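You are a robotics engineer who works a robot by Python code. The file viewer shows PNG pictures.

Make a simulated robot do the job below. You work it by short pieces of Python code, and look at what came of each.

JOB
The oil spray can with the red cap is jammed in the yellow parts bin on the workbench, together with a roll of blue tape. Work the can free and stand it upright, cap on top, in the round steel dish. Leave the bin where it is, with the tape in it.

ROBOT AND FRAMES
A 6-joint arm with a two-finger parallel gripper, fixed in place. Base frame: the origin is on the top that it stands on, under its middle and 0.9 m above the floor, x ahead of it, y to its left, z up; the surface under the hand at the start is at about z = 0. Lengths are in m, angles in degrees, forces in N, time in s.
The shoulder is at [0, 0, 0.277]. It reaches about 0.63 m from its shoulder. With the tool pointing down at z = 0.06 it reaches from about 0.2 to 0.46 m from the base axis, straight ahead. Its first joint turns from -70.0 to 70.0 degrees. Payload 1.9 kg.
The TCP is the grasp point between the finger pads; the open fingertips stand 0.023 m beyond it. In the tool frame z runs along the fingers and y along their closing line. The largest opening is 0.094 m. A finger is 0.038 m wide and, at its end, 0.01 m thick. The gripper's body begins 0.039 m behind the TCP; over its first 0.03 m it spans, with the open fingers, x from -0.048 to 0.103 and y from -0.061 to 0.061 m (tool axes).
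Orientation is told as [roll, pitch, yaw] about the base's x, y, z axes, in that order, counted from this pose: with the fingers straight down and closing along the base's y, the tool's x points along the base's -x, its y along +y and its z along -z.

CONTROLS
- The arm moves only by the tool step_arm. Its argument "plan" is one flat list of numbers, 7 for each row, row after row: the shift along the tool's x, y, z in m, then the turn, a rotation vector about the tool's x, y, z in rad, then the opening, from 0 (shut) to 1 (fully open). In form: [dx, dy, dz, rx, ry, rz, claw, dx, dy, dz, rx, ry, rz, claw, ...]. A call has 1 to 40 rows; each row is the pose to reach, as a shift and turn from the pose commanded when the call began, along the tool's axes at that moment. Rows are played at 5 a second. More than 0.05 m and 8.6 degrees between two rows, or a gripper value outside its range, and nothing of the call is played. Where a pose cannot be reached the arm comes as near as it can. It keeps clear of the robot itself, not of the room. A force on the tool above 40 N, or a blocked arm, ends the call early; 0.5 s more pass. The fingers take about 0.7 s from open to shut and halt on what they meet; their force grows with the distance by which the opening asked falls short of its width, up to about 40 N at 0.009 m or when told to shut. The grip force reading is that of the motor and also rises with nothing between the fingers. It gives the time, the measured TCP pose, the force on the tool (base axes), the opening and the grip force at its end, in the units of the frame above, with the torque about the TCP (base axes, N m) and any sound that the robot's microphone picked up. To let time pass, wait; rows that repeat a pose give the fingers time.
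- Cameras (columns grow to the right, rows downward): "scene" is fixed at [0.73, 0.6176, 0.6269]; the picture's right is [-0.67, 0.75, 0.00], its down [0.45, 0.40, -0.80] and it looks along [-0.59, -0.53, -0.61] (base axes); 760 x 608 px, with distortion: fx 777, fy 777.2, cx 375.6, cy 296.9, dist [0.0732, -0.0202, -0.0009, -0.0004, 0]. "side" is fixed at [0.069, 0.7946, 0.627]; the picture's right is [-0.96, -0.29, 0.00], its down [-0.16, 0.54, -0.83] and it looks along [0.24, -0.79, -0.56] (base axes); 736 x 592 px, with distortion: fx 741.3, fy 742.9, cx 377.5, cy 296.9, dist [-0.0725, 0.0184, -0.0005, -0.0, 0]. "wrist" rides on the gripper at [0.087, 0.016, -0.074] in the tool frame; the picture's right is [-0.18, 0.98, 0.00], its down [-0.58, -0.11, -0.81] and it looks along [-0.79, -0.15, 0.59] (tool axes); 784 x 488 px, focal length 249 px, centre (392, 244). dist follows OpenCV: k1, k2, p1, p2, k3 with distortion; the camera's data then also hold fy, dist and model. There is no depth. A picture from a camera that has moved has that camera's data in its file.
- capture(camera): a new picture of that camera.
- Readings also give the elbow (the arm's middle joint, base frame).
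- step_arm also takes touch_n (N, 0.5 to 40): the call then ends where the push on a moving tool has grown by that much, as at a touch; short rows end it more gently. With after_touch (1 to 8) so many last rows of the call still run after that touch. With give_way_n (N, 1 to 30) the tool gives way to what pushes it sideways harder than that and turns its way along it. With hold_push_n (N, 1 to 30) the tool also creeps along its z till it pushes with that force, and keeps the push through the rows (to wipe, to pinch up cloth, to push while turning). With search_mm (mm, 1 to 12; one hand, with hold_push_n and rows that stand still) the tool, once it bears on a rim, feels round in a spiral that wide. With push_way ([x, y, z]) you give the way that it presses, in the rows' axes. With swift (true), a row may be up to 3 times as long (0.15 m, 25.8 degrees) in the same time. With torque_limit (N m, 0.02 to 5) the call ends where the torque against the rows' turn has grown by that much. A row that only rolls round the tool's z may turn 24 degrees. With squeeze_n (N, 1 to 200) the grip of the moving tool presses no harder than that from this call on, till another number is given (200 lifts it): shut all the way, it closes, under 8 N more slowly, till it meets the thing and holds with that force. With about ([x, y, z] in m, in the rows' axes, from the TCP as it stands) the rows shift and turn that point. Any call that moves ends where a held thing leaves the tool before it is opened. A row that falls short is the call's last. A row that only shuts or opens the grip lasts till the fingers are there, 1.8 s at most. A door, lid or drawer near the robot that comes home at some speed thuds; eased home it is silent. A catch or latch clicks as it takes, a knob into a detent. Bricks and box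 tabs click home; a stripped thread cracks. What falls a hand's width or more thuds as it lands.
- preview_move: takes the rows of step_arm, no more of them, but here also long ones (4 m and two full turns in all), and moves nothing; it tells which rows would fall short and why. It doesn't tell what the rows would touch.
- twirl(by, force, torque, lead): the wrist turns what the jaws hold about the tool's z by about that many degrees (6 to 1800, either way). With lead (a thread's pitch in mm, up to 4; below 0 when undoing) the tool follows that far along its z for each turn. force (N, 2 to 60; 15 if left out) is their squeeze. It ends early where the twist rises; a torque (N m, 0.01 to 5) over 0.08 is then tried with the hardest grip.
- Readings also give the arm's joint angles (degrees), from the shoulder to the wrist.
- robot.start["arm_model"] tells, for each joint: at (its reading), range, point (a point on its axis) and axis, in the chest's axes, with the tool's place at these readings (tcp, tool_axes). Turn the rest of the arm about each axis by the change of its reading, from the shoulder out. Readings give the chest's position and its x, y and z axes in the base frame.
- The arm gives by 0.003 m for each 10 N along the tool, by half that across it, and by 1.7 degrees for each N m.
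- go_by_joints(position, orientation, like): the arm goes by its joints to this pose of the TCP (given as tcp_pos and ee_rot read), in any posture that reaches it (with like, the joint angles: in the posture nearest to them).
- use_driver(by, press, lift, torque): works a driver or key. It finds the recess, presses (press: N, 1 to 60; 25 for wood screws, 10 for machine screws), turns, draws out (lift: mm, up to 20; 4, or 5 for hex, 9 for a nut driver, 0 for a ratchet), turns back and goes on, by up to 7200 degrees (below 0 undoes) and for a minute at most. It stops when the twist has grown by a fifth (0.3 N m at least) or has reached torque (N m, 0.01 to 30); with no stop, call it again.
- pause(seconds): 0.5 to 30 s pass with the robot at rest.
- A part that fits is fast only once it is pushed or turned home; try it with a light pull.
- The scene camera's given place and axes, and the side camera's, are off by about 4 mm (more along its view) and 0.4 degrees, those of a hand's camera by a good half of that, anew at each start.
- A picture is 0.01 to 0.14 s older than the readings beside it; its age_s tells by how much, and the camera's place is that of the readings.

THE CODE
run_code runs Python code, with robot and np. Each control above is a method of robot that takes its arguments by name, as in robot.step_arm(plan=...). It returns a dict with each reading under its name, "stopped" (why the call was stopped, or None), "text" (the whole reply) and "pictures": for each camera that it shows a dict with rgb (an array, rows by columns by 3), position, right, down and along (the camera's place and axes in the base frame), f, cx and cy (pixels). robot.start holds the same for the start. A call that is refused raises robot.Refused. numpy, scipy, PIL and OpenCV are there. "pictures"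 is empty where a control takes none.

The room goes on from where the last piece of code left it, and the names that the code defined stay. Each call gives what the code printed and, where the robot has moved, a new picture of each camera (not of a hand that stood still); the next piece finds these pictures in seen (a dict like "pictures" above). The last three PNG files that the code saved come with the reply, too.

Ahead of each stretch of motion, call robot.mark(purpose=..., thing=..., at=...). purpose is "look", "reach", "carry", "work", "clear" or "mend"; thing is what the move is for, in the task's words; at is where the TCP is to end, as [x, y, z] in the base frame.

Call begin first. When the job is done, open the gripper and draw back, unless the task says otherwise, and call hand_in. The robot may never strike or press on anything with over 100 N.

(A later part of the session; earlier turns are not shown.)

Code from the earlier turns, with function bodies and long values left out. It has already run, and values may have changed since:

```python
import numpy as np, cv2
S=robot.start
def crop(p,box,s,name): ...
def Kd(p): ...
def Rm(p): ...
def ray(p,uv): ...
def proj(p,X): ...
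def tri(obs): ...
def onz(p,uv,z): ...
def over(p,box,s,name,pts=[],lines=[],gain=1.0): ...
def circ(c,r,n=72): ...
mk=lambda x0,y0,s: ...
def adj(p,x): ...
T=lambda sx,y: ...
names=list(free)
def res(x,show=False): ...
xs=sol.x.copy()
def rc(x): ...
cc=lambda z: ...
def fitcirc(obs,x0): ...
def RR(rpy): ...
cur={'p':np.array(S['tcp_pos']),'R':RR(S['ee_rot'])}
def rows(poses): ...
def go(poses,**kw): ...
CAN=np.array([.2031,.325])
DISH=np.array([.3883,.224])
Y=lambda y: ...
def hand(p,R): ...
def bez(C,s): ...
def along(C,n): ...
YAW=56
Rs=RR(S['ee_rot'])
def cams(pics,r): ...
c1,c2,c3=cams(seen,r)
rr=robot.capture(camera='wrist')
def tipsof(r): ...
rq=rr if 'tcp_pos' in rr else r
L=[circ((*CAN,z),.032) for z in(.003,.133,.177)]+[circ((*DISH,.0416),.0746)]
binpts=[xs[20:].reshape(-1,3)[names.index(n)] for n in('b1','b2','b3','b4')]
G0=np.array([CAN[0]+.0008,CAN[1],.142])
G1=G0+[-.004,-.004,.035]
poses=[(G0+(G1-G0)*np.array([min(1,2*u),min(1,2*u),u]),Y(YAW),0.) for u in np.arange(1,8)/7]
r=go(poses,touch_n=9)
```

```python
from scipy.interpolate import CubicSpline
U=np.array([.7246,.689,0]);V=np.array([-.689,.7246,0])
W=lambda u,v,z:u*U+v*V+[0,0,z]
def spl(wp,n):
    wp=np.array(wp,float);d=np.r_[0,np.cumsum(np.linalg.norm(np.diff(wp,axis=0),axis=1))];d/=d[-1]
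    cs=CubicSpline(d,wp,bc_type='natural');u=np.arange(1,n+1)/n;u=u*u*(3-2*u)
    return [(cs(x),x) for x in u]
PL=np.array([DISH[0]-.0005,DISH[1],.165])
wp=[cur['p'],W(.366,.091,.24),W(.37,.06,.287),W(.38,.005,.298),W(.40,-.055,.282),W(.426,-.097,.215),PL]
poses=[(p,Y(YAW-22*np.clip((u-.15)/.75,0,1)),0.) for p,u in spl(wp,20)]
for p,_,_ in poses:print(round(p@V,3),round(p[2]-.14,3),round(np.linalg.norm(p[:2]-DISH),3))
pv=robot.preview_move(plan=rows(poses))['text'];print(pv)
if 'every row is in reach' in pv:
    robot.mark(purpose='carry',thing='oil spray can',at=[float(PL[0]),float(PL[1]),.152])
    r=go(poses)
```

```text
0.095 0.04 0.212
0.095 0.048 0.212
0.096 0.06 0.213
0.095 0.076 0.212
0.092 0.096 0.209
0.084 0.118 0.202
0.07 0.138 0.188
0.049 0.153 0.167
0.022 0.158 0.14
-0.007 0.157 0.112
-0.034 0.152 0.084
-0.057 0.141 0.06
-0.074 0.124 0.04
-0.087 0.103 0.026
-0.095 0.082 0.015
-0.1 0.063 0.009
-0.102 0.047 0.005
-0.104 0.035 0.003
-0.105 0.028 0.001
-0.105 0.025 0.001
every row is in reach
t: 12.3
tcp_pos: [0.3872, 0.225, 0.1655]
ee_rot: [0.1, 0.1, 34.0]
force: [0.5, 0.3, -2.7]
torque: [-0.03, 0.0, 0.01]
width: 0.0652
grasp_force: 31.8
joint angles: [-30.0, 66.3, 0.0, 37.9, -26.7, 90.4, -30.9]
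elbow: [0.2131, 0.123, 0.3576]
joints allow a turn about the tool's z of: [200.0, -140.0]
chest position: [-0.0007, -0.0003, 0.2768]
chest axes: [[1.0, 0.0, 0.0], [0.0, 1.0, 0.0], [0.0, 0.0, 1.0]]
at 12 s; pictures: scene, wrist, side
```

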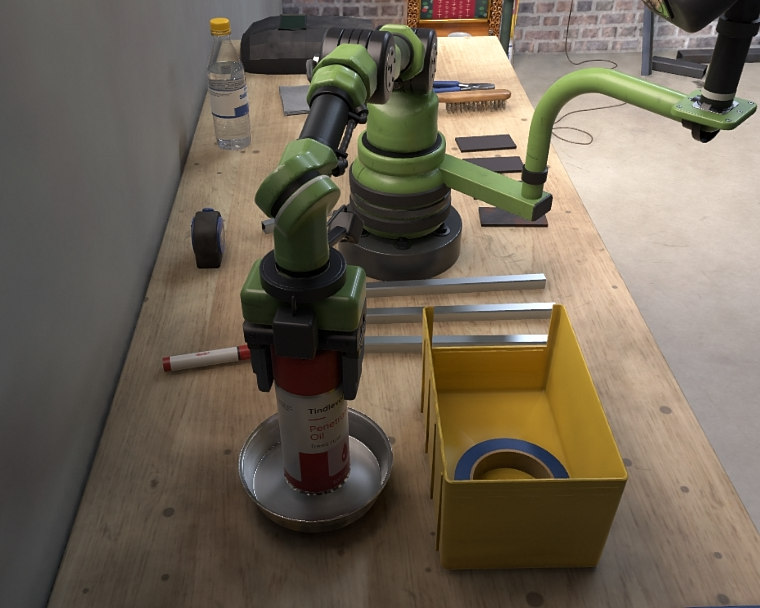

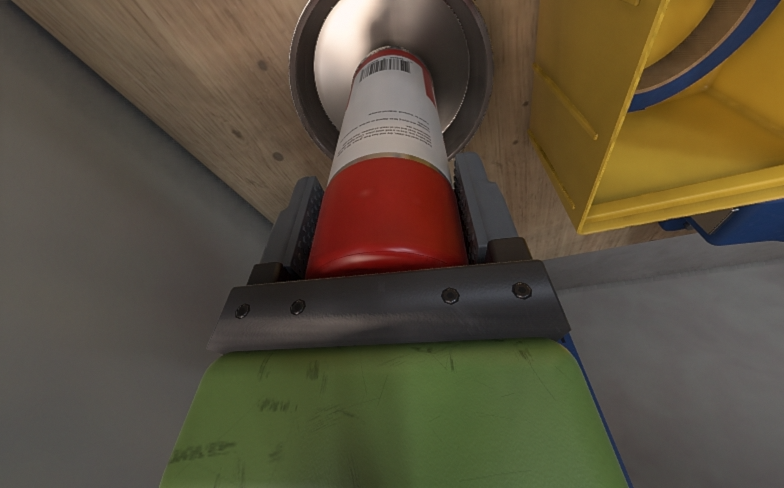

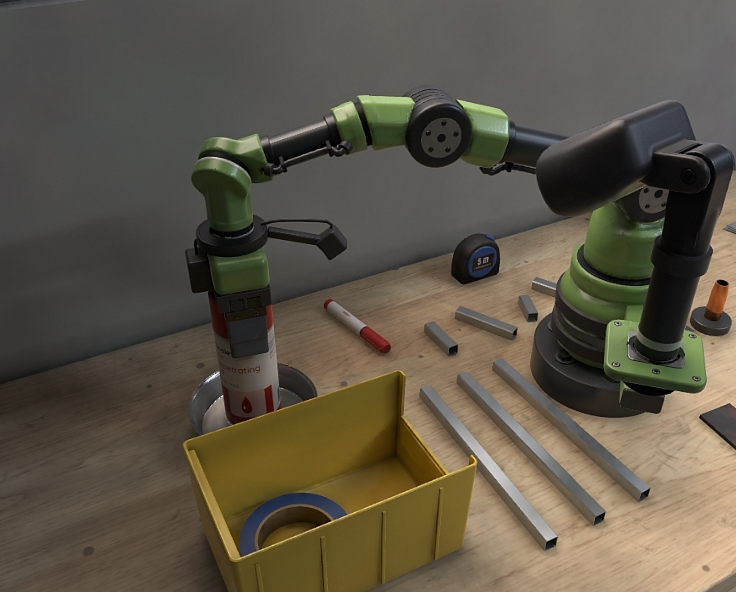

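```python
robot.mark(purpose='carry',thing='oil spray can',at=[float(PL[0]),float(PL[1]),.152])
poses=[(np.array([PL[0],PL[1],z]),Y(34),0.) for z in (.161,.158,.156,.1545,.153,.1515,.150,.1485,.147,.1455)]
r=go(poses,touch_n=2.5)
```

```text
t: 14.6
tcp_pos: [0.3866, 0.2235, 0.154]
ee_rot: [0.0, 0.1, 34.0]
force: [-0.6, -0.3, -2.8]
torque: [0.0, -0.02, 0.02]
width: 0.0652
grasp_force: 31.1
joint angles: [-30.1, 66.9, 0.0, 39.9, -25.4, 87.1, -29.5]
elbow: [0.2101, 0.122, 0.3541]
joints allow a turn about the tool's z of: [200.0, -140.0]
chest position: [-0.0007, -0.0003, 0.2768]
chest axes: [[1.0, 0.0, 0.0], [0.0, 1.0, 0.0], [0.0, 0.0, 1.0]]
stopped in row 9: the force on the tool changed by as much as was asked; the commanded pose now lies on the row's line, as far along as the tool got
at 15 s; pictures: scene, wrist, side
```

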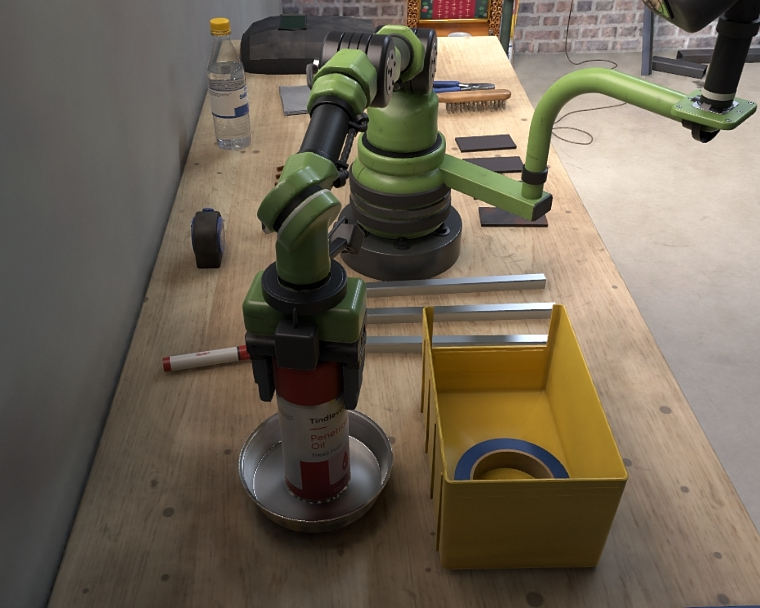

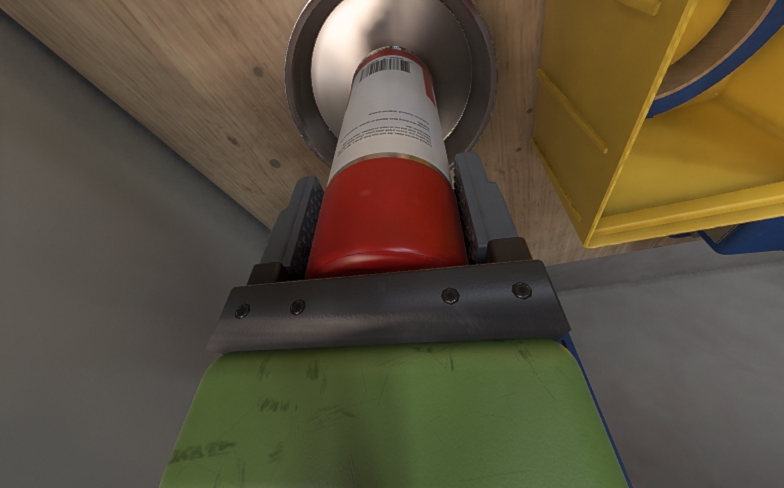

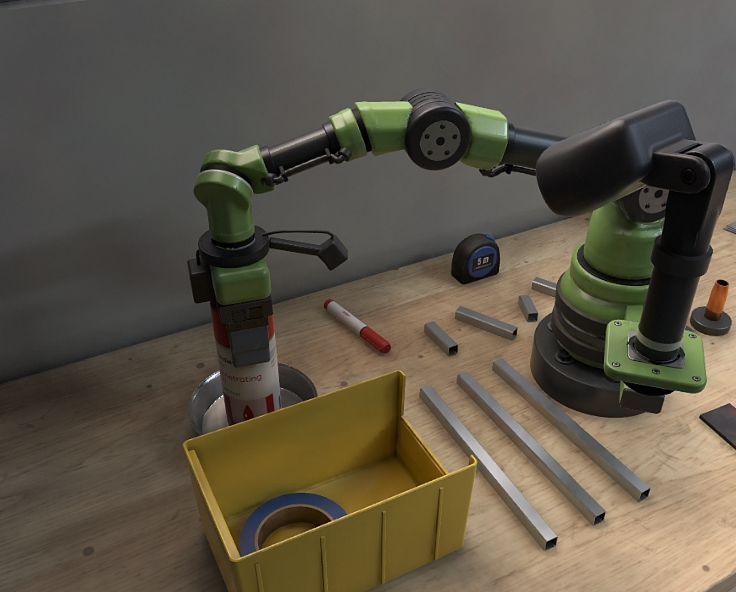

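```python
r=go([(cur['p']+[0,0,-.0022],cur['R'],0.)])
```

```text
t: 15.1
tcp_pos: [0.3865, 0.2237, 0.1539]
ee_rot: [0.0, 0.1, 34.0]
force: [-0.3, 0.9, 3.7]
torque: [-0.15, -0.01, 0.02]
width: 0.0652
grasp_force: 31.6
joint angles: [-30.1, 66.9, 0.0, 39.9, -25.5, 87.1, -29.4]
elbow: [0.2109, 0.1252, 0.3563]
joints allow a turn about the tool's z of: [200.0, -140.0]
chest position: [-0.0007, -0.0003, 0.2768]
chest axes: [[1.0, 0.0, 0.0], [0.0, 1.0, 0.0], [0.0, 0.0, 1.0]]
at 15 s; pictures: scene, wrist, side
```

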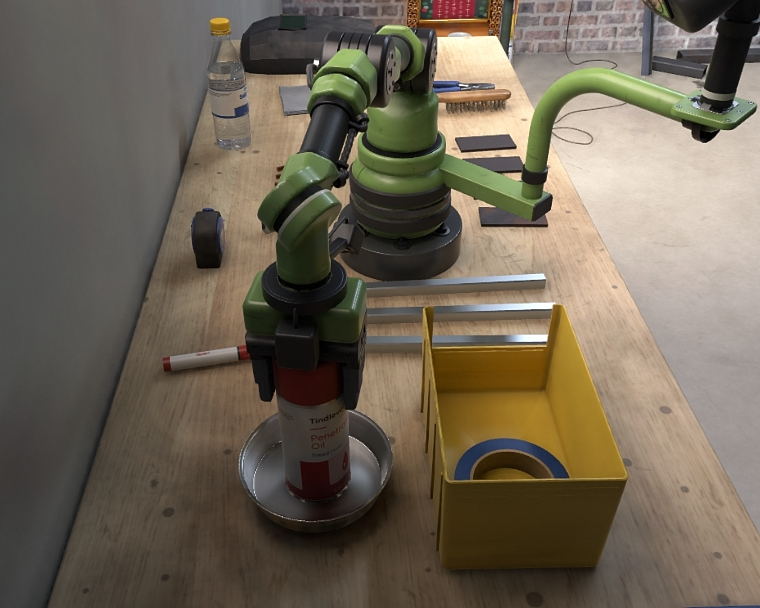

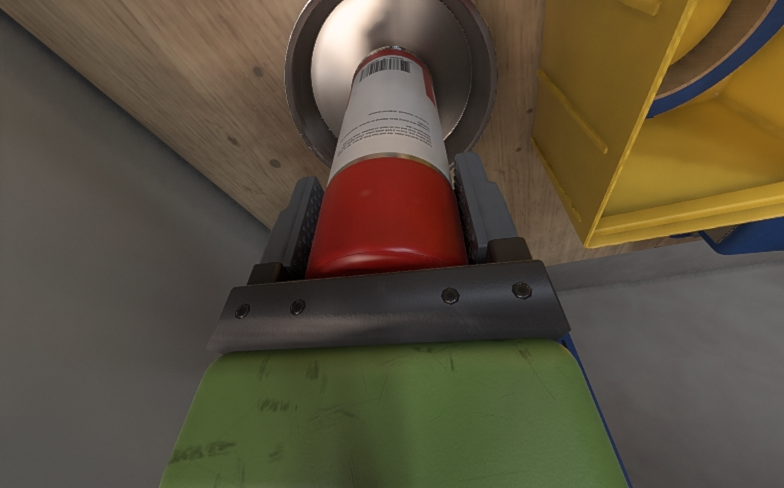

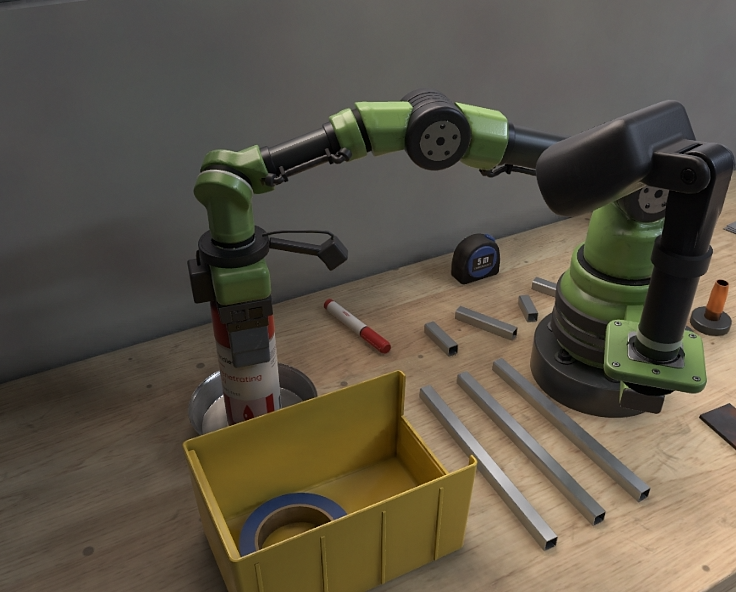

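```python
back=-np.array([np.cos(np.radians(34)),np.sin(np.radians(34)),0]);p0=cur['p'].copy();Z=np.array([0,0,1.])
END=p0+.10*back+.14*Z
poses=[(p,Y(34),1.) for p,u in along([p0,p0+.04*Z+.005*back,p0+.10*Z+.04*back,END],9)]
pv=robot.preview_move(plan=rows(poses))['text'];print(pv)
if 'every row is in reach' in pv:
    robot.mark(purpose='clear',thing='oil spray can',at=[float(v) for v in END])
    r=go([(p0,cur['R'],1.)])
    if r['width']>.085: r=go(poses)
```

```text
every row is in reach
t: 16.1
tcp_pos: [0.3865, 0.2236, 0.1541]
ee_rot: [0.0, 0.1, 34.0]
force: [0.4, -0.7, -0.3]
mean force: [-0.12, 0.07, -1.14]
torque: [0.01, 0.04, 0.0]
width: 0.0941
grasp_force: 0.1
joint angles: [-30.1, 66.9, 0.0, 39.9, -25.5, 87.1, -29.4]
elbow: [0.2109, 0.1252, 0.3563]
joints allow a turn about the tool's z of: [200.0, -140.0]
chest position: [-0.0007, -0.0003, 0.2768]
chest axes: [[1.0, 0.0, 0.0], [0.0, 1.0, 0.0], [0.0, 0.0, 1.0]]
t: 18.4
tcp_pos: [0.304, 0.1673, 0.2904]
ee_rot: [0.0, 0.0, 34.1]
force: [-0.5, -0.2, -0.1]
torque: [-0.02, 0.01, 0.01]
width: 0.0941
grasp_force: 0.2
joint angles: [-28.8, 28.8, 0.0, 77.6, -25.6, 87.4, -30.8]
elbow: [0.1276, 0.0681, 0.4917]
joints allow a turn about the tool's z of: [200.0, -140.0]
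chest position: [-0.0007, -0.0003, 0.2768]
chest axes: [[1.0, 0.0, 0.0], [0.0, 1.0, 0.0], [0.0, 0.0, 1.0]]
at 18 s; pictures: scene, wrist, side
```

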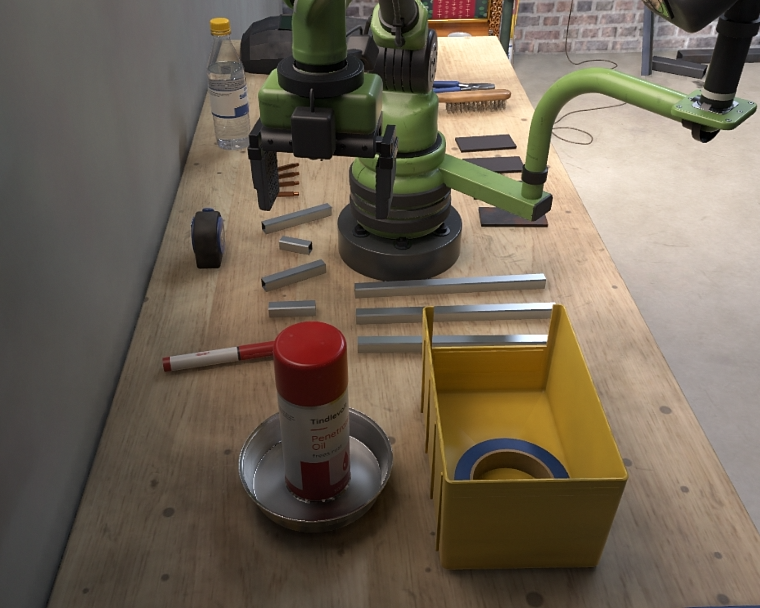

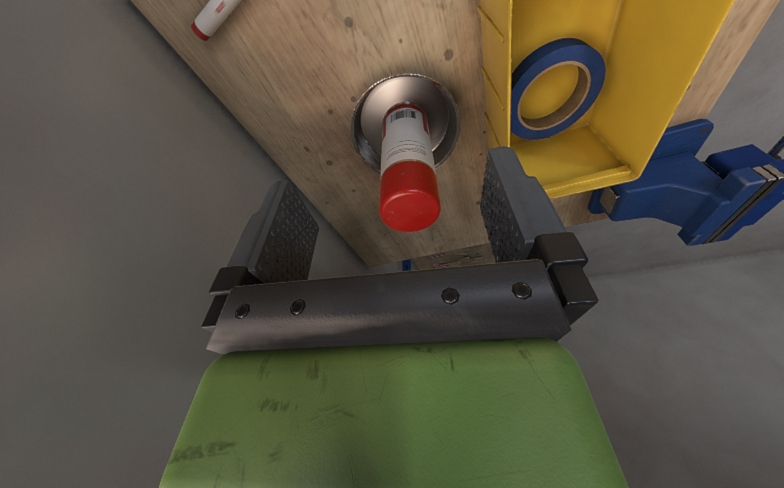

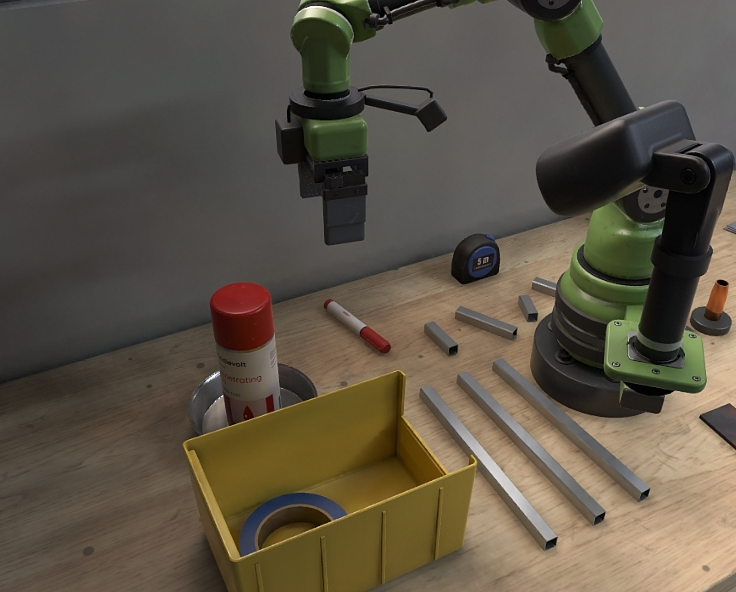

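Request:
hand_in()

```text
Handed in.
```

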